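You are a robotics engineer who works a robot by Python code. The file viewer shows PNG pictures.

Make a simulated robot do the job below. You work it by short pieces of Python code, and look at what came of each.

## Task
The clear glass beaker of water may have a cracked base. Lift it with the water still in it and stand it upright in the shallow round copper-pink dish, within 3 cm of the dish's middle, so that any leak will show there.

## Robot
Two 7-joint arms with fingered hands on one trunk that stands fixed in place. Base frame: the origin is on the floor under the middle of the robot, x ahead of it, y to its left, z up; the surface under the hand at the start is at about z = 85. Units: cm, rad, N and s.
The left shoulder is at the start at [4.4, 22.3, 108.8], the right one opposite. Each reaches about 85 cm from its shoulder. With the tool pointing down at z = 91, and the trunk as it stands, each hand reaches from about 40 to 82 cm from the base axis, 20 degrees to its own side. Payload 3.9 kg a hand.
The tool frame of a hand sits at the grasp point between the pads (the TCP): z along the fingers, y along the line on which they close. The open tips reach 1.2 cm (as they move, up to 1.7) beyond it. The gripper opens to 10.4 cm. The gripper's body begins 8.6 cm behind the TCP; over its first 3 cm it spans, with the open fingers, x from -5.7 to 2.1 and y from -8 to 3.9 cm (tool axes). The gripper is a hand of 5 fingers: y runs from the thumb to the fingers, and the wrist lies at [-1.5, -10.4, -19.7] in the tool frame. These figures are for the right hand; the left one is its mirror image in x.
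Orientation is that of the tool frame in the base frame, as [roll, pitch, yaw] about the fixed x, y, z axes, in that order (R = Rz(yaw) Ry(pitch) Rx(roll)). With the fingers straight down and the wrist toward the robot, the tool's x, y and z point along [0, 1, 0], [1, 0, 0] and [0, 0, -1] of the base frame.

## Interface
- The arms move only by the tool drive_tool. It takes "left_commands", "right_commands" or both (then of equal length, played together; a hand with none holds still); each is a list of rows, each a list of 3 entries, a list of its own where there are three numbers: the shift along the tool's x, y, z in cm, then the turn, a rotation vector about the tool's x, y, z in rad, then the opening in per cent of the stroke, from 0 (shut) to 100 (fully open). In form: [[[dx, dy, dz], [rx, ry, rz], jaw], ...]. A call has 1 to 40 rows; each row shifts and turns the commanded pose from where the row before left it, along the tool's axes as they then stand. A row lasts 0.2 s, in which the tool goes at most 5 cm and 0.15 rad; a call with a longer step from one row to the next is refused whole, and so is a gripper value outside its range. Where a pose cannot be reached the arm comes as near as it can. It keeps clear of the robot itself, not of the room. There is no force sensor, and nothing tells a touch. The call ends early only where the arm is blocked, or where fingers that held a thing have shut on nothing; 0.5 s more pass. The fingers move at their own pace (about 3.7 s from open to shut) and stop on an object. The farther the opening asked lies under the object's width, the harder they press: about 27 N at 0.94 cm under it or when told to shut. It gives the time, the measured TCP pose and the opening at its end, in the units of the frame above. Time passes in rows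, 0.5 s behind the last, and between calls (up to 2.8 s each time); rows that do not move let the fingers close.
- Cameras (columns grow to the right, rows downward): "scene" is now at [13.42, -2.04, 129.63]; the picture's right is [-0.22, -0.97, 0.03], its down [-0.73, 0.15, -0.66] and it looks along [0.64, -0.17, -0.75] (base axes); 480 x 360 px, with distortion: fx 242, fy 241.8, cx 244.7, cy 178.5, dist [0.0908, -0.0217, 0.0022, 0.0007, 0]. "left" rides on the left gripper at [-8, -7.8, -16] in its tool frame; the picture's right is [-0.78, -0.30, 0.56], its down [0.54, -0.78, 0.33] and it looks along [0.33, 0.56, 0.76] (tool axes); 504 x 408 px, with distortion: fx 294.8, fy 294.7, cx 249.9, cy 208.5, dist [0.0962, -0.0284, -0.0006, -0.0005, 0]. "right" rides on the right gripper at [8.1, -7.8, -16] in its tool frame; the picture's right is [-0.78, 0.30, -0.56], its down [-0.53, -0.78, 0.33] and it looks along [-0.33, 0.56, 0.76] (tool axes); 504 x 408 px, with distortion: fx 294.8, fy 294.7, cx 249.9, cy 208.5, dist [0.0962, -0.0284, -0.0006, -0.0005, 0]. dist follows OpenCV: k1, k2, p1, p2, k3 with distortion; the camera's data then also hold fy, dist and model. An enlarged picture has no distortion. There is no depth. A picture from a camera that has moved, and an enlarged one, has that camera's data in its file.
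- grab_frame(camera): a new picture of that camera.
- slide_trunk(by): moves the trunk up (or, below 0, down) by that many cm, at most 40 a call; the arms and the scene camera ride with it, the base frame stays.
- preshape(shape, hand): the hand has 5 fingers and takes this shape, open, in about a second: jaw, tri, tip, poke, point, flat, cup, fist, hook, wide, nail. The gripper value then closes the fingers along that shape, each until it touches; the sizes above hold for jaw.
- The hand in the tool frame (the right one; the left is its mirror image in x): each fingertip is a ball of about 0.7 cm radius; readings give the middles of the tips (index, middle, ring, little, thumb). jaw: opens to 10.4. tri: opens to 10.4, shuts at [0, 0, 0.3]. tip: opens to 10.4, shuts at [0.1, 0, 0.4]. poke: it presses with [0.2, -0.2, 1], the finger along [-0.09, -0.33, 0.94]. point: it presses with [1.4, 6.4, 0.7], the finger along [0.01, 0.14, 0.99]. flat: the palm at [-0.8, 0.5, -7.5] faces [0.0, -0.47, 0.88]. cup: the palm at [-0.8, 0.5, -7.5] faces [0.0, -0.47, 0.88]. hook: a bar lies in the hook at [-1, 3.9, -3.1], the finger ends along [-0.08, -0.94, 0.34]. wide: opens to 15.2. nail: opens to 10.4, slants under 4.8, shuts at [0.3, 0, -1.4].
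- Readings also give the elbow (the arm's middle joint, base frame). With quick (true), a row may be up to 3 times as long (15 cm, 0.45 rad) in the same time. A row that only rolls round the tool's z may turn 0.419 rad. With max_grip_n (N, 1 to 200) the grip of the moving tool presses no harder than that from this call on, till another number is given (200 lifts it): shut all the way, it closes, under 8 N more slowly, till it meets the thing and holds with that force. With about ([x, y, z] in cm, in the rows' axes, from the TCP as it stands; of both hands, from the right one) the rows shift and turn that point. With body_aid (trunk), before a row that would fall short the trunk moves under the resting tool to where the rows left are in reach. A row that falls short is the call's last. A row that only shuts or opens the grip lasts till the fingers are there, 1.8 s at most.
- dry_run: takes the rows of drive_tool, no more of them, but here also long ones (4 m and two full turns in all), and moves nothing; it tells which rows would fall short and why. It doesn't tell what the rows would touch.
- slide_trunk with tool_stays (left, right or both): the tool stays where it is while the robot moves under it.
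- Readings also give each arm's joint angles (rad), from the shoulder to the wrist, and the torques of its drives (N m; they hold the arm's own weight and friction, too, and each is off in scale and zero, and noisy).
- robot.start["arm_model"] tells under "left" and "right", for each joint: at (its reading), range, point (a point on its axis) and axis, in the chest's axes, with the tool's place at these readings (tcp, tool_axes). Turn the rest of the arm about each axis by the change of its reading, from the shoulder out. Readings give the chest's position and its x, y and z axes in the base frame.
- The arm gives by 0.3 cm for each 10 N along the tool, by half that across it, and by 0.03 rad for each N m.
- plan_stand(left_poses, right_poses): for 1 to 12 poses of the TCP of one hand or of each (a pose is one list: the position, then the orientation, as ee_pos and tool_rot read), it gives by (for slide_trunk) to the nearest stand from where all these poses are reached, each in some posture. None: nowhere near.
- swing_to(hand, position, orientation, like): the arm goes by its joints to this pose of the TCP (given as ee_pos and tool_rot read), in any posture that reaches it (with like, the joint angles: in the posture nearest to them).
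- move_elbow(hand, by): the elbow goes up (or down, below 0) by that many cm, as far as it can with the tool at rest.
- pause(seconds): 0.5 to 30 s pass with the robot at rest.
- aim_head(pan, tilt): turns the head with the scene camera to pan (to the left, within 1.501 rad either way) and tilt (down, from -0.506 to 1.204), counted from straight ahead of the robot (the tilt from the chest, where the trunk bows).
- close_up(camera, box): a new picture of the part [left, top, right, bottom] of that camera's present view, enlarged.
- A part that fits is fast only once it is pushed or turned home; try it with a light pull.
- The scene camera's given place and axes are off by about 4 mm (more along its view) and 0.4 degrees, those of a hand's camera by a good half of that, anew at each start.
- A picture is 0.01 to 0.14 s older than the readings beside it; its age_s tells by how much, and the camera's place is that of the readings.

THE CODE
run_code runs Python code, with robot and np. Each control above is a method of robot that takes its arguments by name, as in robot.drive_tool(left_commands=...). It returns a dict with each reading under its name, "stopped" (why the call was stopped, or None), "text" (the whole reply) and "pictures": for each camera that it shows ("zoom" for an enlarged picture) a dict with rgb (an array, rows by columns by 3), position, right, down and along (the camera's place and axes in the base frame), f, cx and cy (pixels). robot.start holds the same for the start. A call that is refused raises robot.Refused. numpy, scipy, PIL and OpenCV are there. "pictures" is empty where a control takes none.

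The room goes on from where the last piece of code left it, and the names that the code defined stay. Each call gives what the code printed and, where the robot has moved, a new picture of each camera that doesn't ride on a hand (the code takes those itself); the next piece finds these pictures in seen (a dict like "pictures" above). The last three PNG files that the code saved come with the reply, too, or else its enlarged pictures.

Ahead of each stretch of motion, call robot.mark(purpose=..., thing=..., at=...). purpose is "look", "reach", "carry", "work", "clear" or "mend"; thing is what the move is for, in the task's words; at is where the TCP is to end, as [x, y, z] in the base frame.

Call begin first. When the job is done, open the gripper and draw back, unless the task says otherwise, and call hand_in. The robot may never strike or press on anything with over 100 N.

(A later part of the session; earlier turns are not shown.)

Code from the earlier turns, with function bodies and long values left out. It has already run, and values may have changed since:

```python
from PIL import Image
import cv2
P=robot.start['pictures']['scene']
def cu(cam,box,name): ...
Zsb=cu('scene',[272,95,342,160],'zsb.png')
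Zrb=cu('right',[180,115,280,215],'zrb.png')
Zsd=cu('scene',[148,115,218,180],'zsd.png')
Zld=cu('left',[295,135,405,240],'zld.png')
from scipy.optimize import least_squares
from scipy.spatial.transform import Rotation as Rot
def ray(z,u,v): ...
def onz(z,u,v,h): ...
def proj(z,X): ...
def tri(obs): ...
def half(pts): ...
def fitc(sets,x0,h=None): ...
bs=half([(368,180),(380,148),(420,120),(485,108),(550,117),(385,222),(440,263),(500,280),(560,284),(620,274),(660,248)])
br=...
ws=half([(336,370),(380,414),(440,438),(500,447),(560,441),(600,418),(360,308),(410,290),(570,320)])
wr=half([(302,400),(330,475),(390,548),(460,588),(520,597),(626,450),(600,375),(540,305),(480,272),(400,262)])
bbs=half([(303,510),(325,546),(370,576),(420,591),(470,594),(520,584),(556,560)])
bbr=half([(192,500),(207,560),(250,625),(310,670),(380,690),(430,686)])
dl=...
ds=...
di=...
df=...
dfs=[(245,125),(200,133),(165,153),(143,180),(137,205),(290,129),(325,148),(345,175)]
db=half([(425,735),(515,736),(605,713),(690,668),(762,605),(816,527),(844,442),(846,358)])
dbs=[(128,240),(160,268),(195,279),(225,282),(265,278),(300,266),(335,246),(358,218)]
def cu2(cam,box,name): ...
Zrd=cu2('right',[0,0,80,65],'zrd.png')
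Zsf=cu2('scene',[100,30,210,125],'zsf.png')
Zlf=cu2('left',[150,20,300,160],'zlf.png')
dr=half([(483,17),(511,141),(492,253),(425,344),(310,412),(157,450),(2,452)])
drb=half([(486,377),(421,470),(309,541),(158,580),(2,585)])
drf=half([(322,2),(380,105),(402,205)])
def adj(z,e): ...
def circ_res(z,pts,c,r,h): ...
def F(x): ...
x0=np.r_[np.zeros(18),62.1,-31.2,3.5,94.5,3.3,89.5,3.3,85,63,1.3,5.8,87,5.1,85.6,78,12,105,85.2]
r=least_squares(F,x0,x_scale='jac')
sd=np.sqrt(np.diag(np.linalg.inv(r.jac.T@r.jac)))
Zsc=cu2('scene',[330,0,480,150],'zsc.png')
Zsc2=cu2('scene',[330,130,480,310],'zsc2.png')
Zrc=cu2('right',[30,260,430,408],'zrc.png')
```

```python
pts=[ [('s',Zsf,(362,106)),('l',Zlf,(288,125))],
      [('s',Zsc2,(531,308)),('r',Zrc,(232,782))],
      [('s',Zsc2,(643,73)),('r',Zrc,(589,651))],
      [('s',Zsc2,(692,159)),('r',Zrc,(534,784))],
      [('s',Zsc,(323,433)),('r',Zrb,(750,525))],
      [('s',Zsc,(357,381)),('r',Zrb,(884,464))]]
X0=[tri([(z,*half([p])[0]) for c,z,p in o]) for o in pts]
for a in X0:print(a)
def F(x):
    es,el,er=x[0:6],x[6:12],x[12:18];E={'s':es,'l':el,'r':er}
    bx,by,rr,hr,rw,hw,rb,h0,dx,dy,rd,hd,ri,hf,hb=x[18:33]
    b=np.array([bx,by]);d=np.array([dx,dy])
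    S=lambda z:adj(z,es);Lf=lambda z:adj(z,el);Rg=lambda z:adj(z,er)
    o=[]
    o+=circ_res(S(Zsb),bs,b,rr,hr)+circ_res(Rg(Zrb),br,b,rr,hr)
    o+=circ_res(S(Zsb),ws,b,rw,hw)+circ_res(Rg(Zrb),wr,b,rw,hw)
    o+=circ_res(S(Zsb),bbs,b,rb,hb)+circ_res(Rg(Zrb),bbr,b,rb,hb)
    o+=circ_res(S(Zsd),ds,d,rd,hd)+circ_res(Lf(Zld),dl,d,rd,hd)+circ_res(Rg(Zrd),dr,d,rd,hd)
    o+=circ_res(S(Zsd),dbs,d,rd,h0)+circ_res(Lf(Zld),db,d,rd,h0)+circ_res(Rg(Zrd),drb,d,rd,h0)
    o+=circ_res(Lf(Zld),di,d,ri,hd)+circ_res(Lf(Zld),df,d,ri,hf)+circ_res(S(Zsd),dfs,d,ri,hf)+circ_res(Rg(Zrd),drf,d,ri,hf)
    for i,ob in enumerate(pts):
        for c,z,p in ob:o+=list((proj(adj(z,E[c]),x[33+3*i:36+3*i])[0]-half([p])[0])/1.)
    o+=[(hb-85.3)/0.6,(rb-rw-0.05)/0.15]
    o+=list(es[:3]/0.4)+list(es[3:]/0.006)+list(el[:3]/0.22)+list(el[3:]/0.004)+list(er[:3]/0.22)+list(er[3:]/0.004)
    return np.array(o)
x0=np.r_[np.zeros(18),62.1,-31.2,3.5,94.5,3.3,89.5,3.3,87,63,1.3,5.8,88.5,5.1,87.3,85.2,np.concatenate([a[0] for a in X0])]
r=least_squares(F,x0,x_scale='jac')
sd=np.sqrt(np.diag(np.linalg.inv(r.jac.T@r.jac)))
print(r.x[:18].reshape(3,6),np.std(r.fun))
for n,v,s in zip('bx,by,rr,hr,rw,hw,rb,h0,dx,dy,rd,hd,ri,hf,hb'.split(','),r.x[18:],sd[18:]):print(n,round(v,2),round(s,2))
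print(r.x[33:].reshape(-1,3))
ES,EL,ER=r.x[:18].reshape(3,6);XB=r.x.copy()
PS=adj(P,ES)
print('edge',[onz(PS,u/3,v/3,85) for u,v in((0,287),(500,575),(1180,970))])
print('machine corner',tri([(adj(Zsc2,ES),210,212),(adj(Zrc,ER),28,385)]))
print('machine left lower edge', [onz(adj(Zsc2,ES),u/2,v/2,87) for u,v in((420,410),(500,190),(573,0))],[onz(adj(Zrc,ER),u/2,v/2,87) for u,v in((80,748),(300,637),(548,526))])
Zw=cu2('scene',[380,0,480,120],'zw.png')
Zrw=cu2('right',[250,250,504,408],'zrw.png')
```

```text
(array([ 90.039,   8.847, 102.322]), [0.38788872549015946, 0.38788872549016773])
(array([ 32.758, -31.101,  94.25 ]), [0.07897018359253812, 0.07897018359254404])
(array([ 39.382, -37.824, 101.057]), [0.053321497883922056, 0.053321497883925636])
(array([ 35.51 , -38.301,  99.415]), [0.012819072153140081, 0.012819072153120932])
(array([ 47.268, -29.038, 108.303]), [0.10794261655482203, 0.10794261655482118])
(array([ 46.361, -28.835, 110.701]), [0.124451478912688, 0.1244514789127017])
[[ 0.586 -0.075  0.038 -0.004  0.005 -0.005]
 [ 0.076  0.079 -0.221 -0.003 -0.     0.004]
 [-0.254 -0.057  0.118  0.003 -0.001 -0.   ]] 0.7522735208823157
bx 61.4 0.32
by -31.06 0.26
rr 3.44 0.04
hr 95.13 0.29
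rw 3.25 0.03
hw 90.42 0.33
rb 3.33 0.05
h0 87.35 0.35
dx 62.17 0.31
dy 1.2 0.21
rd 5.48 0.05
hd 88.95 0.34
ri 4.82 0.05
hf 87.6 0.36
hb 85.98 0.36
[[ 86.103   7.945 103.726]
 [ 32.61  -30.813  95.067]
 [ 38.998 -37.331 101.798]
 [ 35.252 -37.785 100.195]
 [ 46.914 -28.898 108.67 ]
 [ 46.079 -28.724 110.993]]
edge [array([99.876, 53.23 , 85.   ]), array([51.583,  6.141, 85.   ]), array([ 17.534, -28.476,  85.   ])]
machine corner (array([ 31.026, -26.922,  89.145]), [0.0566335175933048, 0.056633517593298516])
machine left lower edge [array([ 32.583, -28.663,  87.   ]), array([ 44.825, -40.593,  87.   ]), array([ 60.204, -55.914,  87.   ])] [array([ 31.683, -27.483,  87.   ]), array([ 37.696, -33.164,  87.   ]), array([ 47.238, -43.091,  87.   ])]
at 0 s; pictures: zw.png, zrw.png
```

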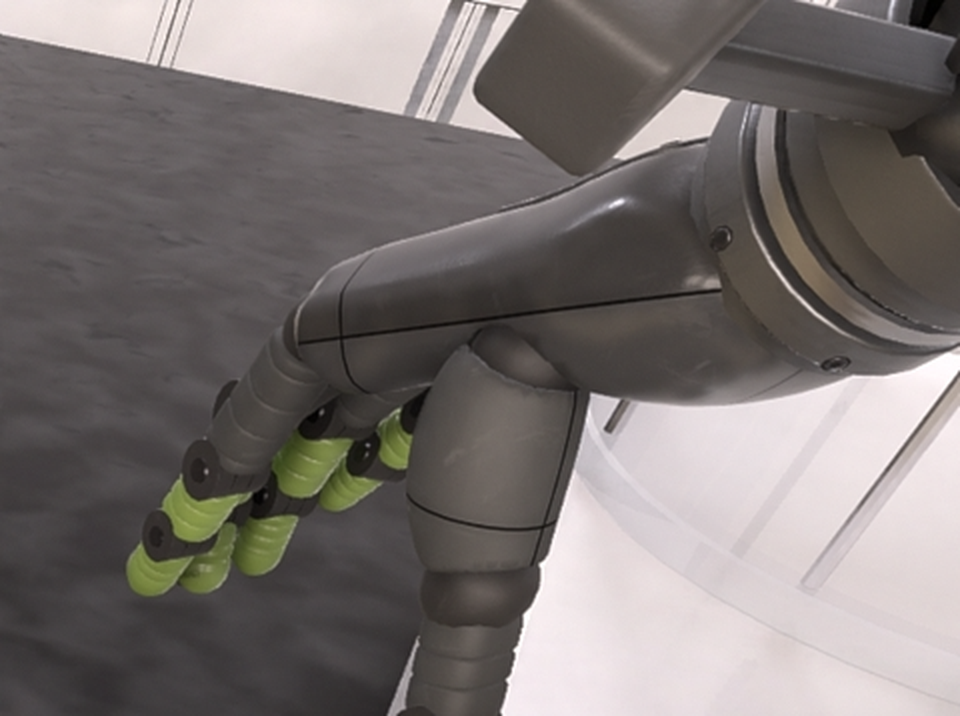

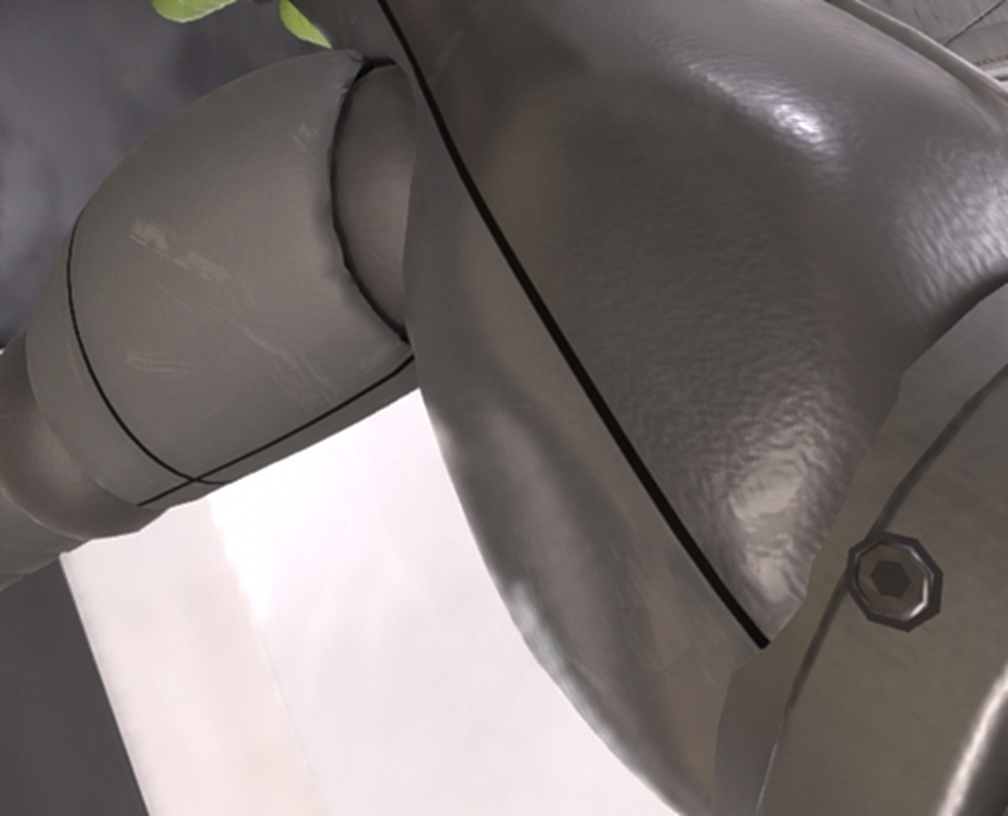

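```python
print('spout',tri([(adj(Zsb,ES),660/2,165/2),(adj(Zrb,ER),801/2,402/2)]))
ring=half([(578,470),(610,512),(680,562),(760,605),(860,648),(955,676)])
for h in (102,103,104,105):print(h,fitc([(adj(Zw,ES),ring)],[40,-60,14],h),[onz(adj(Zw,ES),u,v,h)[:2].round(1) for u,v in ring])
def Rg(a,p):
    a,p=np.radians([a,p]);z=np.array([np.cos(p)*np.cos(a),np.cos(p)*np.sin(a),-np.sin(p)]);y=np.array([np.sin(a),-np.cos(a),0]);return Rot.from_matrix(np.c_[np.cross(y,z),y,z])
def pose(s,h='right'):return np.array(s[h+'_ee_pos']),Rot.from_euler('xyz',s[h+'_tool_rot'])
def rows(p,R,way):
    out=[]
    for q,Q,j in way:
        out.append([R.inv().apply(np.array(q)-p).tolist(),(R.inv()*Q).as_rotvec().tolist(),float(j)]);p,R=np.array(q,float),Q
    return out
p0,R0=pose(robot.start)
for a,p in((25,45),(30,50),(15,40)):
    G=np.array([61.4,-31.05,92]);Q=Rg(a,p)
    way=[(G-Q.apply([0,0,9]),Q,100),(G,Q,100),(G+[0,0,7],Q,100),([62.2,1.2,99],Rg(85,p),100),([62.2,1.2,94],Rg(85,p),100)]
    d=robot.dry_run(right_commands=rows(p0,R0,way));print(a,p,d)
```

```text
spout (array([ 61.984, -34.816,  95.122]), [0.06148836165143378, 0.061488361651418265])
102 (array([ 53.79, -68.  ,  12.7 ]), np.float64(0.057)) [array([ 58.9, -56.4]), array([ 55.9, -55.4]), array([ 52.3, -55.4]), array([ 49.3, -56.2]), array([ 46.4, -57.6]), array([ 44.4, -59.4])]
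103 (array([ 52.35, -65.61,  12.24]), np.float64(0.055)) [array([ 57.3, -54.4]), array([ 54.3, -53.4]), array([ 50.9, -53.5]), array([ 48.1, -54.2]), array([ 45.2, -55.6]), array([ 43.3, -57.4])]
104 (array([ 50.91, -63.23,  11.79]), np.float64(0.053)) [array([ 55.7, -52.5]), array([ 52.8, -51.5]), array([ 49.5, -51.6]), array([ 46.8, -52.3]), array([ 44.1, -53.5]), array([ 42.2, -55.3])]
105 (array([ 49.48, -60.85,  11.33]), np.float64(0.051)) [array([ 54. , -50.5]), array([ 51.3, -49.6]), array([ 48.1, -49.6]), array([ 45.5, -50.3]), array([ 42.9, -51.5]), array([ 41.1, -53.2])]
25 45 {'stopped': None, 'text': 'right hand would fall short: row 4, 5 (row 4: joint 1, 2 at its end (1 is at the shoulder); short by 2.5 cm and 0.07 rad; another posture of the arm reaches the last pose; with body_aid the robot looks for a place from which the rows are in reach)\nright fingertips at the last pose, as now bent (base frame): [[67.9, 1.5, 94.4], [67.9, 0.3, 93.2], [67.8, -1.1, 92.2], [67.4, -3.5, 92.5], [56.2, 2.0, 94.0]]', 'right hand would fall short': 'row 4, 5 (row 4: joint 1, 2 at its end (1 is at the shoulder); short by 2.5 cm and 0.07 rad; another posture of the arm reaches the last pose; with body_aid the robot looks for a place from which the rows are in reach)', 'right fingertips at the last pose, as now bent (base frame)': [[67.9, 1.5, 94.4], [67.9, 0.3, 93.2], [67.8, -1.1, 92.2], [67.4, -3.5, 92.5], [56.2, 2.0, 94.0]], 'pictures': {}}
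30 50 {'stopped': None, 'text': 'right hand would fall short: row 4, 5 (row 4: joint 1, 2 at its end (1 is at the shoulder); short by 3.6 cm and 0.105 rad; another posture of the arm reaches the last pose; with body_aid the robot looks for a place from which the rows are in reach)\nright fingertips at the last pose, as now bent (base frame): [[67.9, 1.5, 94.4], [67.9, 0.3, 93.2], [67.8, -1.3, 92.4], [67.4, -3.6, 92.9], [56.2, 2.0, 94.0]]', 'right hand would fall short': 'row 4, 5 (row 4: joint 1, 2 at its end (1 is at the shoulder); short by 3.6 cm and 0.105 rad; another posture of the arm reaches the last pose; with body_aid the robot looks for a place from which the rows are in reach)', 'right fingertips at the last pose, as now bent (base frame)': [[67.9, 1.5, 94.4], [67.9, 0.3, 93.2], [67.8, -1.3, 92.4], [67.4, -3.6, 92.9], [56.2, 2.0, 94.0]], 'pictures': {}}
15 40 {'stopped': None, 'text': 'right hand would fall short: row 4, 5 (row 4: joint 1, 2 at its end (1 is at the shoulder); short by 1.6 cm and 0.052 rad; another posture of the arm reaches the last pose; with body_aid the robot looks for a place from which the rows are in reach)\nright fingertips at the last pose, as now bent (base frame): [[67.9, 1.4, 94.5], [67.9, 0.4, 93.1], [67.8, -1.0, 92.1], [67.4, -3.4, 92.2], [56.2, 2.0, 94.1]]', 'right hand would fall short': 'row 4, 5 (row 4: joint 1, 2 at its end (1 is at the shoulder); short by 1.6 cm and 0.052 rad; another posture of the arm reaches the last pose; with body_aid the robot looks for a place from which the rows are in reach)', 'right fingertips at the last pose, as now bent (base frame)': [[67.9, 1.4, 94.5], [67.9, 0.4, 93.1], [67.8, -1.0, 92.1], [67.4, -3.4, 92.2], [56.2, 2.0, 94.1]], 'pictures': {}}
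at 0 s; pictures: scene
```

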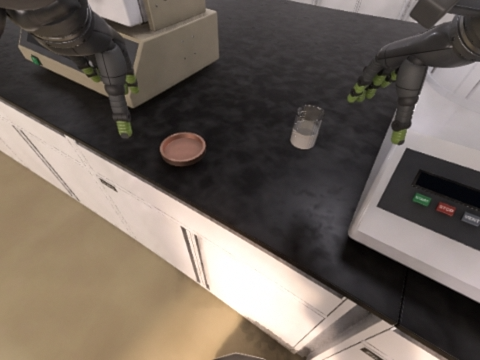

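```python
AM=robot.start['arm_model']
CP=np.array(robot.start['chest position']);CA=np.array(robot.start['chest axes']).T
def fk(q,h='right'):
    m=AM[h];R=np.eye(3);t=np.zeros(3);Ps=[];As=[]
    for i in range(7):
        p=R@np.array(m['point'][i])+t;a=R@np.array(m['axis'][i]);a/=np.linalg.norm(a);Ps.append(CA@p+CP);As.append(CA@a)
        Ri=Rot.from_rotvec(a*(q[i]-m['at'][i])).as_matrix();R=Ri@R;t=Ri@(t-p)+p
    return CA@(R@np.array(m['tcp'])+t)+CP,Rot.from_matrix(CA@R@np.array(m['tool_axes']).T),np.array(Ps),np.array(As)
def ik(q,p,Q,h='right',n=30):
    q=np.array(q,float)
    for _ in range(n):
        t,R,Ps,As=fk(q,h);e=np.r_[(p-t)/100,(Q*R.inv()).as_rotvec()]
        if np.linalg.norm(e)<1e-5:break
        J=np.r_[np.cross(As,t-Ps).T/100,As.T];dq=J.T@np.linalg.solve(J@J.T+1e-6*np.eye(6),e);q+=dq*min(1,0.1/np.abs(dq).max())
    return q
def lerp(p,R,q,Q,s):return p+(np.array(q)-p)*s,R*Rot.from_rotvec((R.inv()*Q).as_rotvec()*s)
q0=np.array(robot.start['right_joint angles'])
print(fk(q0)[0],fk(q0)[2]);print('left',fk(robot.start['left_joint angles'],'left')[2])
for a,p,a2 in((25,45,85),(25,45,70),(15,40,75),(15,35,75)):
    G=np.array([61.4,-31.05,92]);Q=Rg(a,p)
    way=[(G-Q.apply([0,0,9]),Q,100),(G,Q,100),(G+[0,0,7],Q,100),([62.2,1.2,99],Rg(a2,p),100),([62.2,1.2,94],Rg(a2,p),100)]
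    q=q0;pp,RR=p0,R0;print(a,p,a2,robot.dry_run(right_commands=rows(p0,R0,way))['text'][:150])
    for w,W,_ in way:
        for s in np.linspace(0,1,12)[1:]:q=ik(q,*lerp(pp,RR,w,W,s))
        pp,RR=np.array(w),W;Ps=fk(q)[2];print('  ',q.round(2),'elbow',Ps[3].round(1),'wrist',Ps[5].round(1),'cam',(pp+W.apply([8.1,-7.8,-16])).round(1))
```

```text
[ 41.87  -30.61  107.045] [[  4.433 -15.389 108.883]
 [  4.435 -22.339 108.884]
 [  4.728 -30.872 113.739]
 [  7.282 -50.378 125.705]
 [ 15.728 -45.363 126.841]
 [ 31.434 -32.101 126.77 ]
 [ 34.733 -32.099 122.376]]
left [[  4.422  15.321 108.88 ]
 [  4.421  22.271 108.888]
 [ 13.534  25.934 108.712]
 [ 35.425  33.009 109.505]
 [ 38.063  25.55  115.417]
 [ 39.504   8.922 127.434]
 [ 42.813   8.933 123.039]]
25 45 85 right hand would fall short: row 4, 5 (row 4: joint 1, 2 at its end (1 is at the shoulder); short by 2.5 cm and 0.07 rad; another posture of the arm r
   [-0.54  2.12  0.53  2.12  0.77 -1.05  2.73] elbow [ 16.8 -49.8 122. ] wrist [ 37.6 -30.6 111.3] cam [ 47.3 -29.  115.4]
   [-0.85  2.32  0.62  1.92  0.65 -0.98  2.93] elbow [ 24.5 -45.5 120.7] wrist [ 43.4 -27.9 104.9] cam [ 53.  -26.3 109. ]
   [-0.67  2.32  0.62  1.92  0.85 -0.99  2.76] elbow [ 22.  -45.6 124. ] wrist [ 43.4 -27.9 111.9] cam [ 53.  -26.3 116. ]
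   [-0.79  2.87  0.65  1.58  1.12 -0.09  2.3 ] elbow [ 30.7 -30.  127.1] wrist [ 50.5 -12.8 111.9] cam [ 53.9  -3.7 116. ]
   [-1.    2.76  0.83  1.59  0.9  -0.23  2.31] elbow [ 33.  -33.1 121.1] wrist [ 50.5 -12.8 106.9] cam [ 53.9  -3.7 111. ]
25 45 70 right hand would fall short: row 4, 5 (row 4: joint 1, 2 at its end (1 is at the shoulder); short by 4.8 cm and 0.105 rad; another posture of the arm 
   [-0.54  2.12  0.53  2.12  0.77 -1.05  2.73] elbow [ 16.8 -49.8 122. ] wrist [ 37.6 -30.6 111.3] cam [ 47.3 -29.  115.4]
   [-0.85  2.32  0.62  1.92  0.65 -0.98  2.93] elbow [ 24.5 -45.5 120.7] wrist [ 43.4 -27.9 104.9] cam [ 53.  -26.3 109. ]
   [-0.67  2.32  0.62  1.92  0.85 -0.99  2.76] elbow [ 22.  -45.6 124. ] wrist [ 43.4 -27.9 111.9] cam [ 53.  -26.3 116. ]
   [-0.87  2.81  0.86  1.69  0.93 -0.53  2.55] elbow [ 31.5 -31.6 125.1] wrist [ 47.3  -9.3 111.9] cam [ 53.   -1.4 116. ]
   [-1.01  2.79  0.89  1.69  0.73 -0.58  2.66] elbow [ 33.3 -32.1 121.2] wrist [ 47.3  -9.3 106.9] cam [ 53.   -1.4 111. ]
15 40 75 right hand would fall short: row 4, 5 (row 4: joint 1, 2 at its end (1 is at the shoulder); short by 2.7 cm and 0.087 rad; another posture of the arm 
   [-0.63  2.2   0.59  2.19  0.69 -1.27  3.04] elbow [ 19.4 -48.2 122.4] wrist [ 36.5 -26.9 109.3] cam [ 45.9 -27.1 114.3]
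   [-0.9   2.39  0.65  1.93  0.63 -1.17  3.16] elbow [ 26.4 -43.8 120.4] wrist [ 43.2 -25.1 103.5] cam [ 52.6 -25.3 108.5]
   [-0.73  2.37  0.67  1.94  0.8  -1.17  3.  ] elbow [ 23.8 -44.3 123.7] wrist [ 43.2 -25.1 110.5] cam [ 52.6 -25.3 115.5]
   [-0.9   2.76  0.84  1.69  0.74 -0.39  2.67] elbow [ 31.5 -33.2 124. ] wrist [ 48.  -11.6 110.5] cam [ 52.8  -3.6 115.5]
   [-1.06  2.73  0.91  1.69  0.56 -0.46  2.73] elbow [ 33.2 -34.1 119.4] wrist [ 48.  -11.6 105.5] cam [ 52.8  -3.6 110.5]
15 35 75 right hand would fall short: row 2, 4, 5 (row 2: joint 1, 7 at its end (1 is at the shoulder); short by 1.3 cm and 0.017 rad; another posture of the a
   [-0.69  2.14  0.6   2.24  0.54 -1.3   3.13] elbow [ 19.1 -49.3 120.5] wrist [ 35.1 -27.3 107.2] cam [ 44.1 -27.6 113. ]
   [-0.95  2.35  0.67  1.96  0.5  -1.2   3.25] elbow [ 26.2 -44.7 119.1] wrist [ 42.3 -25.4 102.1] cam [ 51.2 -25.7 107.8]
   [-0.77  2.33  0.69  1.98  0.67 -1.2   3.1 ] elbow [ 23.7 -45.3 122.3] wrist [ 42.3 -25.4 109.1] cam [ 51.2 -25.7 114.8]
   [-0.95  2.71  0.88  1.71  0.52 -0.39  2.87] elbow [ 31.7 -34.6 122.4] wrist [ 47.7 -12.5 109.1] cam [ 52.5  -5.  114.8]
   [-1.11  2.69  0.94  1.7   0.37 -0.45  2.9 ] elbow [ 33.2 -35.3 117.8] wrist [ 47.7 -12.5 104.1] cam [ 52.5  -5.  109.8]
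at 0 s; pictures: scene
```

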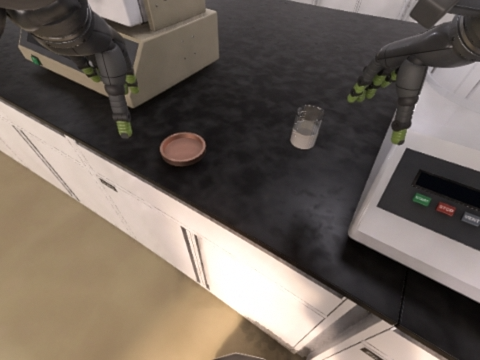

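```python
def Lg(a,p):
    a,p=np.radians([a,p]);z=np.array([np.cos(p)*np.cos(a),np.cos(p)*np.sin(a),-np.sin(p)]);y=np.array([-np.sin(a),np.cos(a),0]);return Rot.from_matrix(np.c_[np.cross(y,z),y,z])
pl,Rl=pose(robot.start,'left');ql=np.array(robot.start['left_joint angles'])
for a,p in((-90,45),(-90,35),(-90,25),(-80,45),(-80,35),(-80,25),(-70,35),(-70,25)):
    G=np.array([61.4,-31.55,92]);Q=Lg(a,p)
    way=[(G-Q.apply([0,0,10]),Q,100),(G,Q,100),(G+[0,0,7],Q,100),([62.2,0.7,99],Q,100),([62.2,0.7,94],Q,100)]
    q=ql;pp,RR=pl,Rl;print(a,p,robot.dry_run(left_commands=rows(pl,Rl,way))['text'][:200])
    for w,W,_ in way:
        for s in np.linspace(0,1,12)[1:]:q=ik(q,*lerp(pp,RR,w,W,s),h='left')
        pp,RR=np.array(w),W;Ps=fk(q,'left')[2];print('  ',q.round(2),'elbow',Ps[3].round(1),'wrist',Ps[5].round(1),'cam',(pp+W.apply([-8.1,-7.8,-16])).round(1))
```

```text
-90 45 every row is in reach
left fingertips at the last pose, as now bent (base frame): [[68.0, 0.2, 94.3], [68.1, 1.3, 93.1], [68.2, 2.8, 92.1], [67.9, 5.2, 92.4], [56.3, 0.7, 94.0]]
   [ 1.4  -0.21 -0.94  1.06  0.67 -1.04  1.33] elbow [ 35.2  14.  101. ] wrist [ 51.   -9.5 112. ] cam [ 53.6 -18.9 116.1]
   [ 1.38 -0.43 -1.    0.68  0.6  -0.8   1.31] elbow [ 32.4   7.1 101. ] wrist [ 51.  -16.5 104.9] cam [ 53.6 -26.  109. ]
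   [ 1.5  -0.44 -0.94  0.69  0.66 -0.91  1.29] elbow [ 33.1   6.8 104.7] wrist [ 51.  -16.5 111.9] cam [ 53.6 -26.  116. ]
   [ 1.23  0.39 -0.75  1.55  0.99 -1.16  1.09] elbow [32.7 33.6 96.6] wrist [ 51.8  15.7 111.9] cam [ 54.4   6.3 116. ]
   [ 1.14  0.41 -0.77  1.55  0.95 -1.08  1.06] elbow [31.3 33.9 94. ] wrist [ 51.8  15.7 106.9] cam [ 54.4   6.3 111. ]
-90 35 every row is in reach
left fingertips at the last pose, as now bent (base frame): [[68.0, 0.3, 94.5], [68.1, 1.2, 93.0], [68.2, 2.5, 91.8], [67.9, 4.9, 91.7], [56.3, 0.7, 94.0]]
   [ 1.26 -0.13 -0.89  1.18  0.65 -0.91  1.36] elbow [34.3 16.4 96.7] wrist [ 51.   -6.3 107.8] cam [ 53.6 -14.9 113.5]
   [ 1.27 -0.37 -0.95  0.79  0.57 -0.68  1.35] elbow [32.2  8.9 97.7] wrist [ 51.  -14.5 102.1] cam [ 53.6 -23.1 107.8]
   [ 1.38 -0.38 -0.9   0.82  0.62 -0.8   1.36] elbow [ 33.3   8.7 101.1] wrist [ 51.  -14.5 109.1] cam [ 53.6 -23.1 114.8]
   [ 1.14  0.42 -0.69  1.56  1.06 -1.03  1.09] elbow [31.2 34.3 94.3] wrist [ 51.8  17.7 109.1] cam [ 54.4   9.2 114.8]
   [ 1.05  0.42 -0.7   1.55  1.04 -0.94  1.04] elbow [29.7 34.5 91.9] wrist [ 51.8  17.7 104.1] cam [ 54.4   9.2 109.8]
-90 25 every row is in reach
left fingertips at the last pose, as now bent (base frame): [[68.0, 0.3, 94.5], [68.1, 0.9, 93.0], [68.2, 2.0, 91.6], [67.9, 4.4, 91.0], [56.3, 0.7, 94.0]]
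   [ 1.13 -0.09 -0.84  1.23  0.65 -0.75  1.35] elbow [32.7 17.8 92.8] wrist [ 51.   -4.  103.2] cam [ 53.6 -11.4 110.3]
   [ 1.17 -0.35 -0.89  0.83  0.58 -0.53  1.34] elbow [31.3  9.7 94.9] wrist [ 51. -13.  99.] cam [ 53.6 -20.5 106.1]
   [ 1.27 -0.35 -0.85  0.9   0.59 -0.67  1.39] elbow [32.6  9.7 97.8] wrist [ 51. -13. 106.] cam [ 53.6 -20.5 113.1]
   [ 1.05  0.43 -0.64  1.57  1.15 -0.88  1.07] elbow [29.7 34.8 92.2] wrist [ 51.8  19.2 106. ] cam [ 54.4  11.8 113.1]
   [ 0.97  0.43 -0.66  1.54  1.15 -0.8   0.98] elbow [28.2 34.7 90. ] wrist [ 51.8  19.2 101. ] cam [ 54.4  11.8 108.1]
-80 45 every row is in reach
left fingertips at the last pose, as now bent (base frame): [[68.0, 1.2, 94.3], [67.9, 2.4, 93.1], [67.7, 3.8, 92.1], [67.0, 6.1, 92.4], [56.4, -0.3, 94.0]]
   [ 1.4  -0.21 -1.01  1.17  0.49 -1.17  1.63] elbow [ 35.   13.7 100.7] wrist [ 47.3 -11.6 112. ] cam [ 51.5 -20.4 116.1]
   [ 1.38 -0.45 -1.08  0.73  0.41 -0.89  1.63] elbow [ 32.1   6.6 100.9] wrist [ 48.5 -18.6 104.9] cam [ 52.7 -27.4 109. ]
   [ 1.5  -0.46 -1.    0.74  0.48 -0.99  1.59] elbow [ 32.7   6.2 104.6] wrist [ 48.5 -18.6 111.9] cam [ 52.7 -27.4 116. ]
   [ 1.24  0.41 -0.81  1.65  0.81 -1.2   1.37] elbow [32.6 34.  96.8] wrist [ 49.3  13.7 111.9] cam [ 53.5   4.8 116. ]
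   [ 1.15  0.42 -0.84  1.65  0.75 -1.11  1.36] elbow [31.2 34.4 94.2] wrist [ 49.3  13.7 106.9] cam [ 53.5   4.8 111. ]
-80 35 every row is in reach
left fingertips at the last pose, as now bent (base frame): [[68.0, 1.3, 94.4], [67.9, 2.2, 93.0], [67.8, 3.5, 91.8], [67.1, 5.8, 91.7], [56.4, -0.3, 94.0]]
   [ 1.25 -0.13 -0.97  1.31  0.39 -1.04  1.7 ] elbow [34.  16.3 96. ] wrist [ 46.7  -8.5 107.8] cam [ 50.8 -16.5 113.5]
   [ 1.26 -0.38 -1.03  0.86  0.29 -0.78  1.73] elbow [31.9  8.5 97.3] wrist [ 48.2 -16.6 102.1] cam [ 52.2 -24.6 107.8]
   [ 1.38 -0.39 -0.97  0.9   0.37 -0.9   1.69] elbow [ 33.    8.3 100.8] wrist [ 48.2 -16.6 109.1] cam [ 52.2 -24.6 114.8]
   [ 1.14  0.44 -0.76  1.68  0.82 -1.04  1.41] elbow [30.9 35.1 94.4] wrist [ 49.   15.6 109.1] cam [ 53.    7.7 114.8]
   [ 1.05  0.45 -0.79  1.67  0.77 -0.94  1.39] elbow [29.4 35.4 92. ] wrist [ 49.   15.6 104.1] cam [ 53.    7.7 109.8]
-80 25 every row is in reach
left fingertips at the last pose, as now bent (base frame): [[68.0, 1.3, 94.5], [68.0, 2.0, 93.0], [67.9, 3.1, 91.6], [67.2, 5.3, 91.0], [56.4, -0.3, 94.0]]
   [ 1.09 -0.09 -0.92  1.39  0.3  -0.87  1.75] elbow [31.9 17.8 91.6] wrist [ 46.3  -6.2 103.2] cam [ 50.2 -13.1 110.3]
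   [ 1.14 -0.36 -0.95  0.92  0.17 -0.63  1.8 ] elbow [30.7  9.3 94.1] wrist [ 47.9 -15.1  99. ] cam [ 51.8 -22.  106.1]
   [ 1.25 -0.36 -0.91  0.98  0.25 -0.77  1.77] elbow [32.1  9.2 97.1] wrist [ 47.9 -15.1 106. ] cam [ 51.8 -22.  113.1]
   [ 1.06  0.47 -0.73  1.7   0.84 -0.85  1.45] elbow [29.3 36.  92.4] wrist [ 48.7  17.1 106. ] cam [ 52.6  10.3 113.1]
   [ 0.97  0.48 -0.76  1.67  0.81 -0.75  1.41] elbow [27.6 36.1 90.2] wrist [ 48.7  17.1 101. ] cam [ 52.6  10.3 108.1]
-70 35 every row is in reach
left fingertips at the last pose, as now bent (base frame): [[67.8, 2.3, 94.4], [67.6, 3.2, 93.0], [67.3, 4.4, 91.8], [66.2, 6.6, 91.7], [56.7, -1.3, 94.0]]
   [ 1.26 -0.17 -1.06  1.38  0.21 -1.2   1.97] elbow [33.9 15.1 96.3] wrist [ 43.  -11.4 107.8] cam [ 48.4 -18.6 113.5]
   [ 1.28 -0.42 -1.12  0.86  0.12 -0.91  2.03] elbow [31.5  7.3 98. ] wrist [ 45.8 -19.1 102.1] cam [ 51.2 -26.3 107.8]
   [ 1.4  -0.43 -1.04  0.9   0.21 -1.01  1.96] elbow [ 32.5   7.  101.4] wrist [ 45.8 -19.1 109.1] cam [ 51.2 -26.3 114.8]
   [ 1.16  0.44 -0.84  1.77  0.6  -1.12  1.7 ] elbow [31.2 35.  94.9] wrist [ 46.6  13.1 109.1] cam [ 52.    6.  114.8]
   [ 1.07  0.46 -0.87  1.75  0.52 -1.03  1.71] elbow [29.6 35.3 92.4] wrist [ 46.6  13.1 104.1] cam [ 52.    6.  109.8]
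-70 25 every row is in reach
left fingertips at the last pose, as now bent (base frame): [[67.8, 2.3, 94.5], [67.7, 3.0, 93.0], [67.4, 4.0, 91.6], [66.3, 6.1, 91.0], [56.7, -1.3, 94.0]]
   [ 1.1  -0.11 -1.03  1.47  0.05 -1.05  2.06] elbow [31.8 16.8 91.7] wrist [ 42.2  -9.2 103.2] cam [ 47.2 -15.3 110.3]
   [ 1.16 -0.38 -1.06  0.94 -0.08 -0.78  2.15] elbow [30.5  8.4 94.6] wrist [ 45.3 -17.7  99. ] cam [ 50.3 -23.8 106.1]
   [ 1.27 -0.39 -1.    1.    0.04 -0.9   2.07] elbow [31.8  8.2 97.7] wrist [ 45.3 -17.7 106. ] cam [ 50.3 -23.8 113.1]
   [ 1.07  0.48 -0.81  1.8   0.54 -0.94  1.79] elbow [29.4 36.  92.6] wrist [ 46.1  14.5 106. ] cam [ 51.1   8.4 113.1]
   [ 0.97  0.48 -0.83  1.77  0.46 -0.84  1.79] elbow [27.6 36.1 90.2] wrist [ 46.1  14.5 101. ] cam [ 51.1   8.4 108.1]
at 0 s; pictures: scene
```

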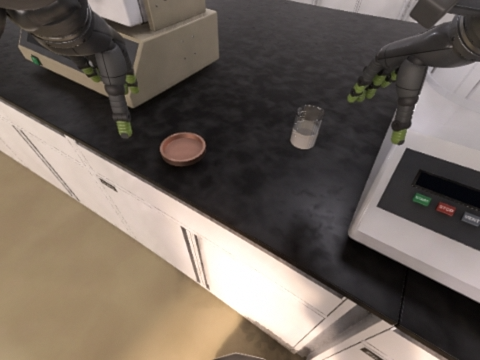

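```python
Q=Lg(-88,28);fw=np.array([np.cos(np.radians(-88)),np.sin(np.radians(-88)),0])
B=np.array([61.4,-31.06,92.0]);G=B+0.5*fw;PRE=G-Q.apply([0,0,11])
def ease(n):
    t=np.linspace(0,1,n+1)[1:];return 0.5-0.5*np.cos(np.pi*t)
def bez(ps,s):
    ps=[np.array(p,float) for p in ps]
    while len(ps)>1:ps=[a+(b-a)*s for a,b in zip(ps,ps[1:])]
    return ps[0]
way=[(bez([pl,PRE-Q.apply([0,0,10]),PRE],s),lerp(pl,Rl,PRE,Q,s)[1],100) for s in ease(15)]
rw=rows(pl,Rl,way)
d=robot.dry_run(left_commands=rows(pl,Rl,way+[(G,Q,100),(G+[0,0,7],Q,60),([62.2,0.7,99],Q,60),([62.2,0.7,94],Q,60)]));print(d['text'])
if d['text'].startswith('every'):
    robot.mark(purpose='reach',thing='clear glass beaker of water',at=G.tolist())
    s=robot.drive_tool(left_commands=rw);print(s['text'])
    PL1=robot.grab_frame(camera='left')['pictures']['left']
    Image.fromarray(PL1['rgb']).resize((1008,816),Image.LANCZOS).save('l1.png')
    c=proj(PL1,[61.4,-31.06,90.5])[0];print(c)
    Zlb=cu2('left',[c[0]-80,c[1]-70,c[0]+80,c[1]+70],'zlb.png')
```

```text
every row is in reach
left fingertips at the last pose, as now bent (base frame): [[68.0, 0.5, 94.5], [68.1, 1.2, 93.0], [68.1, 2.4, 91.7], [67.8, 4.7, 91.2], [56.3, 0.5, 94.0]]
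clock: 4.4
left_ee_pos: [60.95, -21.63, 97.37]
left_tool_rot: [3.139, 1.087, 1.602]
left_opening: 10.37
left_shape: jaw
left_fingertips: [[-0.61, 5.83, 0.29], [1.09, 5.78, 0.38], [2.83, 6.04, 0.05], [4.3, 5.7, -1.84], [-0.02, -5.83, 0.24]]
left_joint angles: [1.25, 0.002, -1.014, 1.311, 0.648, -0.771, 1.58]
left_joint torques: [15.95, -2.89, 6.45, 4.23, -0.27, 1.09, -0.14]
left_elbow: [34.27, 20.58, 95.71]
right_ee_pos: [42.0, -30.64, 106.94]
right_tool_rot: [-3.139, -0.001, 1.572]
right_opening: 10.36
right_shape: jaw
right_fingertips: [[0.59, 5.72, 0.27], [-1.15, 5.84, 0.43], [-2.83, 5.91, -0.03], [-4.28, 5.65, -1.85], [0.03, -5.97, 0.17]]
right_joint angles: [0.059, 2.093, 0.442, 2.14, 1.745, -1.091, 0.817]
right_joint torques: [6.88, 8.98, 5.45, -3.65, -0.65, 0.61, 0.05]
right_elbow: [6.97, -50.24, 125.8]
left joints allow a turn about the tool's z of: [1.571, -1.396]
trunk travel left (down, up): [-20.9, 18.3]
chest position: [0.62, -0.2, 109.3]
chest axes: [[0.9926, 0.0003, -0.1213], [0.0, 1.0, 0.002], [0.1213, -0.002, 0.9926]]
head pan, tilt: [-0.225, 0.728]
[306.124 295.363]
at 4 s; pictures: scene, l1.png, zlb.png
```

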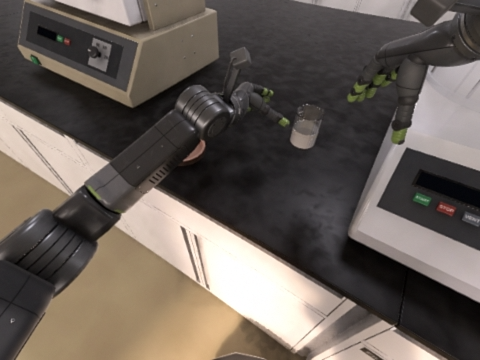

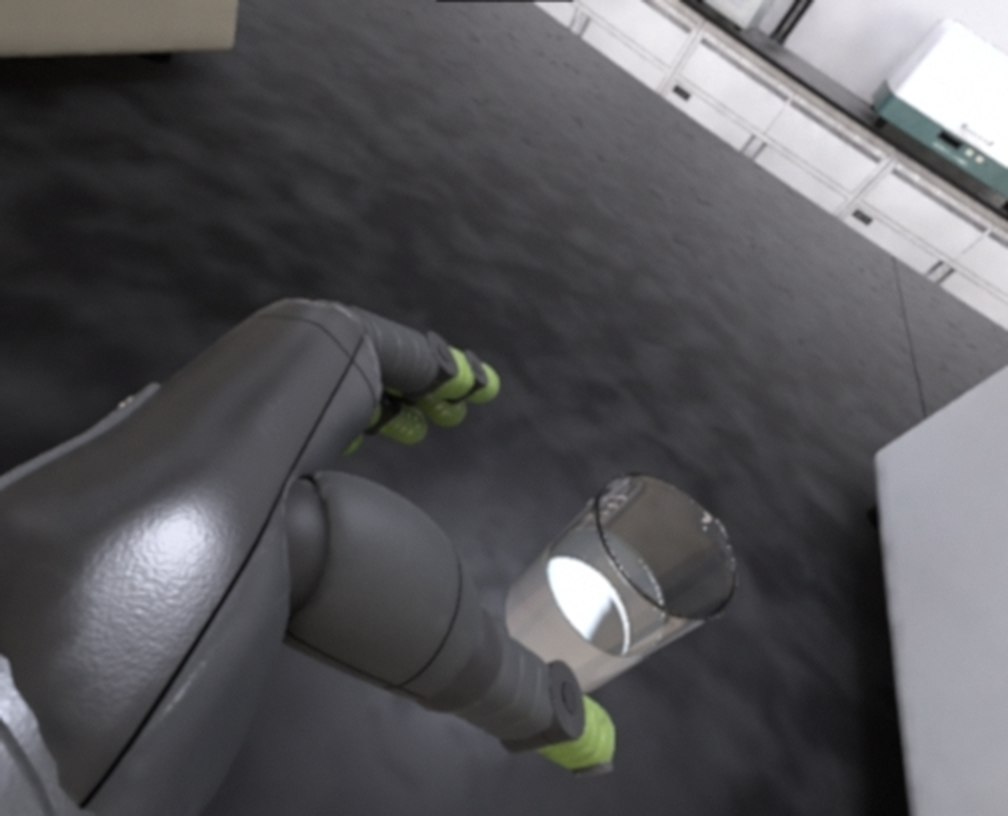

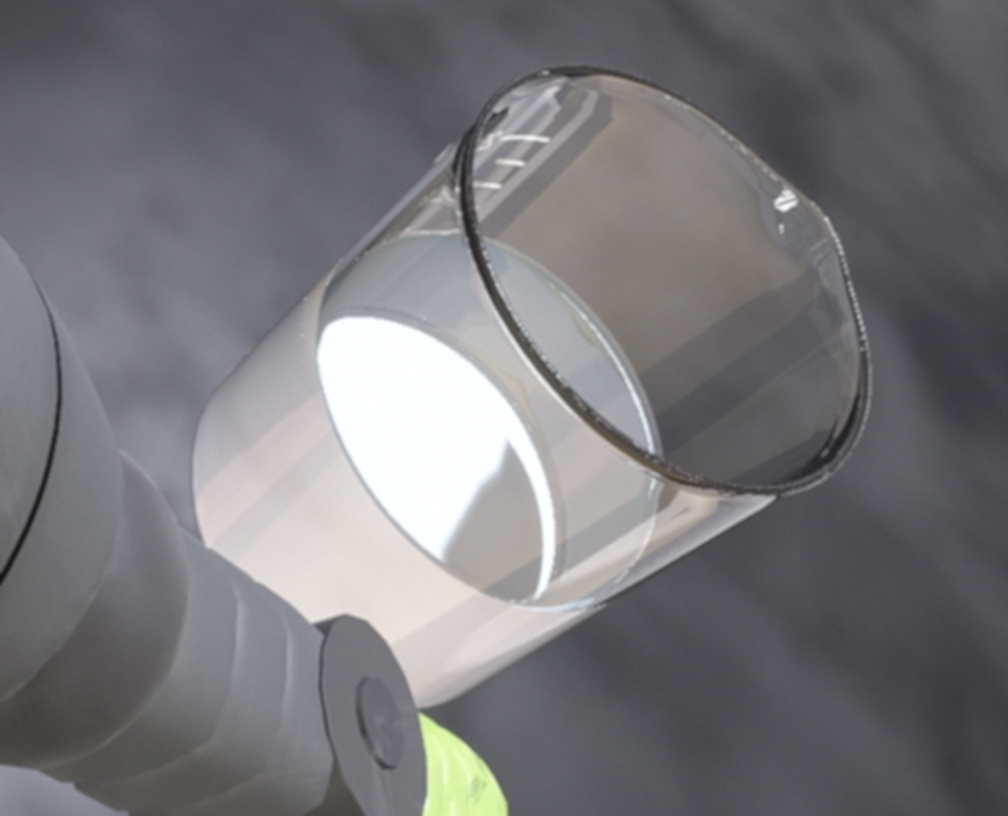

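```python
bl=half([(575,71),(520,82),(480,120),(463,175),(471,240),(505,315),(565,392),(640,455),(710,484),(770,490),(825,470),(858,425),(867,375),(640,82),(700,114)])
wl=half([(318,355),(330,420),(370,495),(435,560),(500,598),(560,608),(657,450),(635,380),(580,303),(520,255),(440,232),(380,243),(335,285)])
def F2(x):
    el=x[6:12];T=Q*Rl.inv();el2=np.r_[T.apply(el[:3])+x[-6:-3],T.apply(el[3:])+x[-3:]]
    bx,by,rr,hr,rw,hw=x[18:24];b=np.array([bx,by])
    return np.r_[F(x[:-6]),circ_res(adj(Zlb,el2),bl,b,rr,hr),circ_res(adj(Zlb,el2),wl,b,rw,hw),x[-6:-3]/0.1,x[-3:]/0.003]
r=least_squares(F2,np.r_[XB,np.zeros(6)],x_scale='jac')
sd=np.sqrt(np.diag(np.linalg.inv(r.jac.T@r.jac)))
print(r.x[:18].reshape(3,6),r.x[-6:],np.std(r.fun))
for n,v,s_ in zip('bx,by,rr,hr,rw,hw,rb,h0,dx,dy,rd,hd,ri,hf,hb'.split(','),r.x[18:],sd[18:]):print(n,round(v,2),round(s_,2))
XB2=r.x.copy()
for h in (94.6,95,95.4):print(h,fitc([(Zlb,bl)],[61,-31,3.4],h))
print(fitc([(Zlb,bl),(Zrb,br)],[61,-31,3.4,95]))
```

```text
[[ 0.422 -0.17   0.013 -0.003  0.004 -0.004]
 [ 0.114 -0.04  -0.181 -0.    -0.     0.004]
 [-0.236 -0.268  0.055  0.003 -0.002  0.   ]] [-0.074  0.02   0.073  0.001 -0.    -0.001] 0.738239232367374
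bx 61.76 0.25
by -31.38 0.21
rr 3.48 0.03
hr 94.77 0.24
rw 3.29 0.03
hw 90.03 0.28
rb 3.37 0.05
h0 86.99 0.32
dx 62.44 0.28
dy 1.19 0.16
rd 5.54 0.04
hd 88.6 0.31
ri 4.88 0.04
hf 87.24 0.32
hb 85.54 0.31
94.6 (array([ 61.84, -31.45,   3.52]), np.float64(0.032))
95 (array([ 61.63, -30.99,   3.43]), np.float64(0.032))
95.4 (array([ 61.43, -30.54,   3.35]), np.float64(0.031))
(array([ 61.67, -31.07,   3.44,  94.93]), np.float64(0.036))
at 4 s; pictures: none, as the robot has not moved
```

```python
B=np.array([61.72,-31.28,91.8]);G=B+0.5*fw
p1,R1=pose(s,'left')
way=[(*lerp(p1,R1,G,Q,t),100) for t in ease(8)]
rw=rows(p1,R1,way)
d=robot.dry_run(left_commands=rows(p1,R1,way+[(G+[0,0,7],Q,60),([62.4,0.7,99],Q,60),([62.4,0.7,93.5],Q,60)]));print(d['text'])
if d['text'].startswith('every'):
    robot.mark(purpose='reach',thing='clear glass beaker of water',at=G.tolist())
    s=robot.drive_tool(left_commands=rw);print(s['text'])
    Z1=cu2('left',[130,130,430,400],'z1.png');Z2=cu2('right',[110,70,300,230],'z2.png');Z3=cu2('scene',[255,80,350,165],'z3.png')
```

```text
every row is in reach
left fingertips at the last pose, as now bent (base frame): [[68.3, 0.3, 93.9], [68.4, 1.0, 92.4], [68.4, 2.2, 91.0], [68.1, 4.6, 90.6], [56.6, 0.3, 93.4]]
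clock: 6.4
left_ee_pos: [61.82, -31.84, 92.0]
left_tool_rot: [3.135, 1.079, 1.596]
left_opening: 10.37
left_shape: jaw
left_fingertips: [[-0.61, 5.83, 0.29], [1.09, 5.78, 0.38], [2.83, 6.04, 0.05], [4.3, 5.7, -1.84], [-0.02, -5.83, 0.24]]
left_joint angles: [1.449, -0.262, -1.464, 0.822, 0.7, -0.419, 1.894]
left_joint torques: [15.5, -2.77, 5.76, 2.24, -0.37, 0.8, -0.14]
left_elbow: [34.46, 11.87, 101.59]
right_ee_pos: [42.01, -30.62, 106.9]
right_tool_rot: [-3.139, -0.001, 1.572]
right_opening: 10.36
right_shape: jaw
right_fingertips: [[0.59, 5.72, 0.27], [-1.15, 5.84, 0.43], [-2.83, 5.91, -0.03], [-4.28, 5.65, -1.85], [0.03, -5.97, 0.17]]
right_joint angles: [0.058, 2.094, 0.442, 2.142, 1.745, -1.089, 0.819]
right_joint torques: [7.96, 9.16, 6.0, -3.97, -0.56, 0.48, -0.06]
right_elbow: [7.23, -49.73, 125.88]
left joints allow a turn about the tool's z of: [0.873, -0.524]
trunk travel left (down, up): [-20.9, 18.3]
chest position: [0.62, -0.25, 109.33]
chest axes: [[0.9926, 0.0003, -0.1211], [0.0, 1.0, 0.0025], [0.1211, -0.0025, 0.9926]]
head pan, tilt: [-0.225, 0.728]
at 6 s; pictures: scene, z1.png, z2.png, z3.png
```

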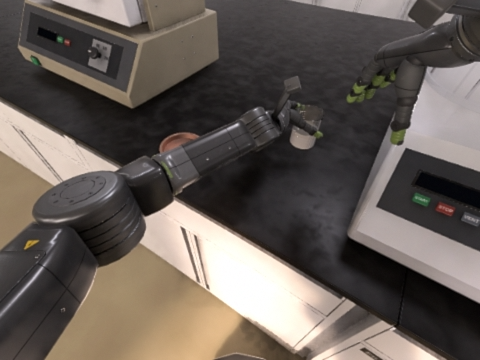

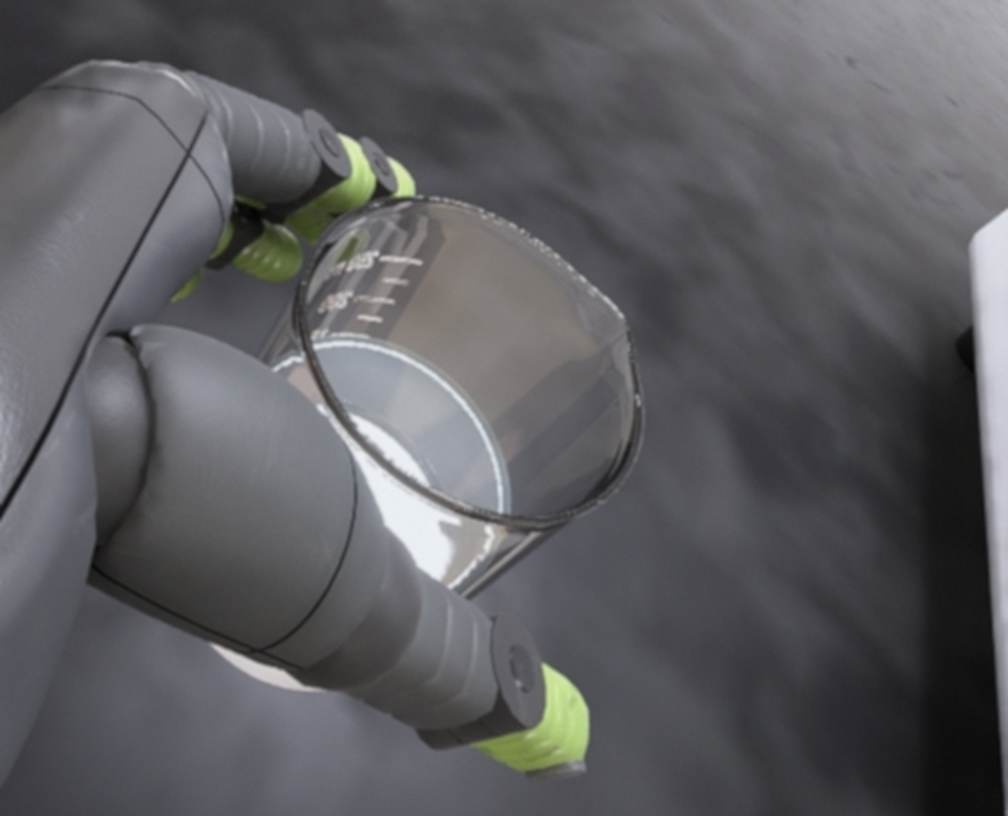

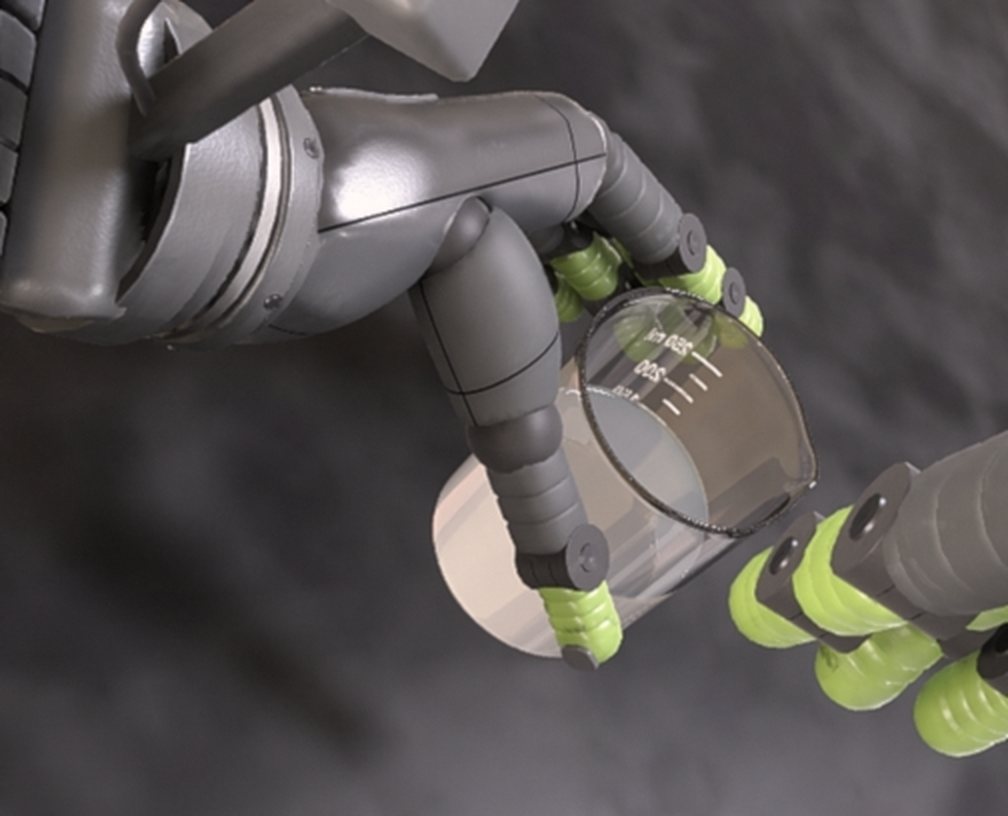

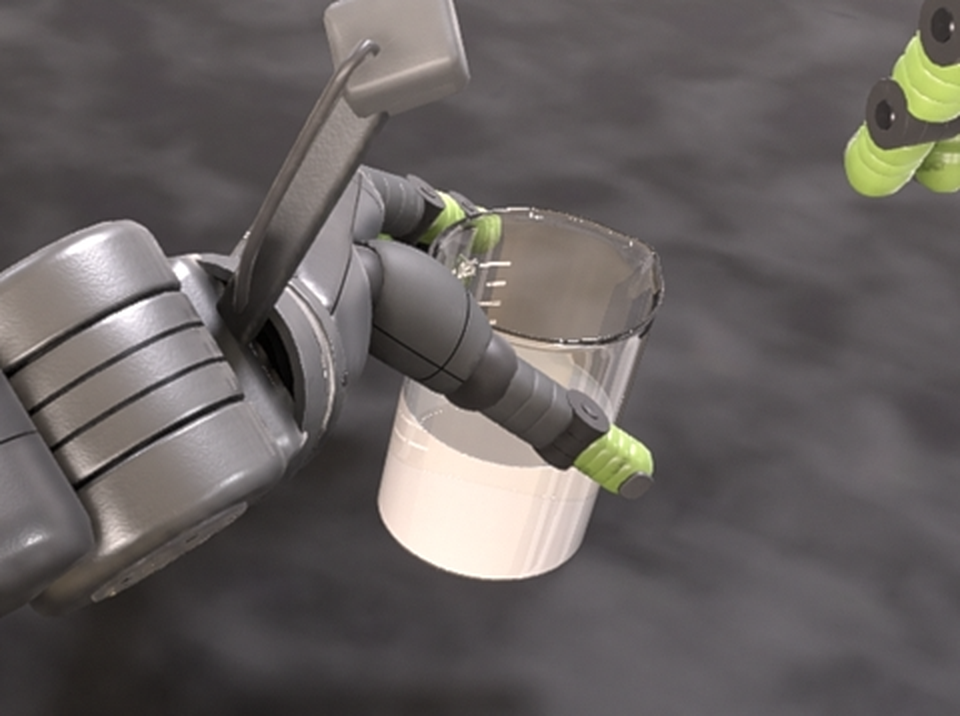

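```python
b1=half([(420,200),(360,212),(320,250),(298,310),(312,370),(360,440),(430,495),(500,520),(555,520),(605,495),(635,445),(480,212)])
c=fitc([(Z1,b1)],[61,-31,3.4],94.9);print(c)
if np.linalg.norm(c[0][:2]-B[:2])<0.6:
    s=robot.drive_tool(left_commands=[[[0,0,0],[0,0,0],50]],max_grip_n=15);print(s['text'])
    Z4=cu2('left',[130,130,430,400],'z1.png');Z5=cu2('right',[110,70,300,230],'z2.png');Z6=cu2('scene',[255,80,350,165],'z3.png')
```

```text
(array([ 61.51, -31.19,   3.43]), np.float64(0.042))
clock: 8.0
left_ee_pos: [61.78, -31.85, 91.96]
left_tool_rot: [3.135, 1.077, 1.596]
left_opening: 6.26
left_shape: jaw
left_fingertips: [[-0.57, 3.79, 0.42], [1.15, 3.94, 0.38], [2.74, 3.93, 0.07], [4.32, 3.55, -1.32], [-0.05, -3.85, 0.39]]
left_joint angles: [1.449, -0.264, -1.464, 0.82, 0.7, -0.421, 1.892]
left_joint torques: [15.1, -2.82, 5.62, 1.43, -0.37, 0.79, -0.16]
left_elbow: [34.46, 11.87, 101.59]
right_ee_pos: [41.98, -30.64, 106.91]
right_tool_rot: [-3.139, -0.001, 1.572]
right_opening: 10.36
right_shape: jaw
right_fingertips: [[0.59, 5.72, 0.27], [-1.15, 5.84, 0.43], [-2.83, 5.91, -0.03], [-4.28, 5.65, -1.85], [0.03, -5.97, 0.17]]
right_joint angles: [0.056, 2.094, 0.442, 2.142, 1.745, -1.089, 0.819]
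right_joint torques: [6.78, 9.59, 5.92, -4.46, -0.56, 0.6, 0.06]
right_elbow: [7.55, -50.37, 125.85]
left joints allow a turn about the tool's z of: [0.873, -0.524]
trunk travel left (down, up): [-20.9, 18.3]
chest position: [0.68, -0.25, 109.28]
chest axes: [[0.9927, 0.0002, -0.1207], [0.0001, 1.0, 0.0025], [0.1207, -0.0025, 0.9927]]
head pan, tilt: [-0.225, 0.728]
at 8 s; pictures: scene, z1.png, z2.png, z3.png
```

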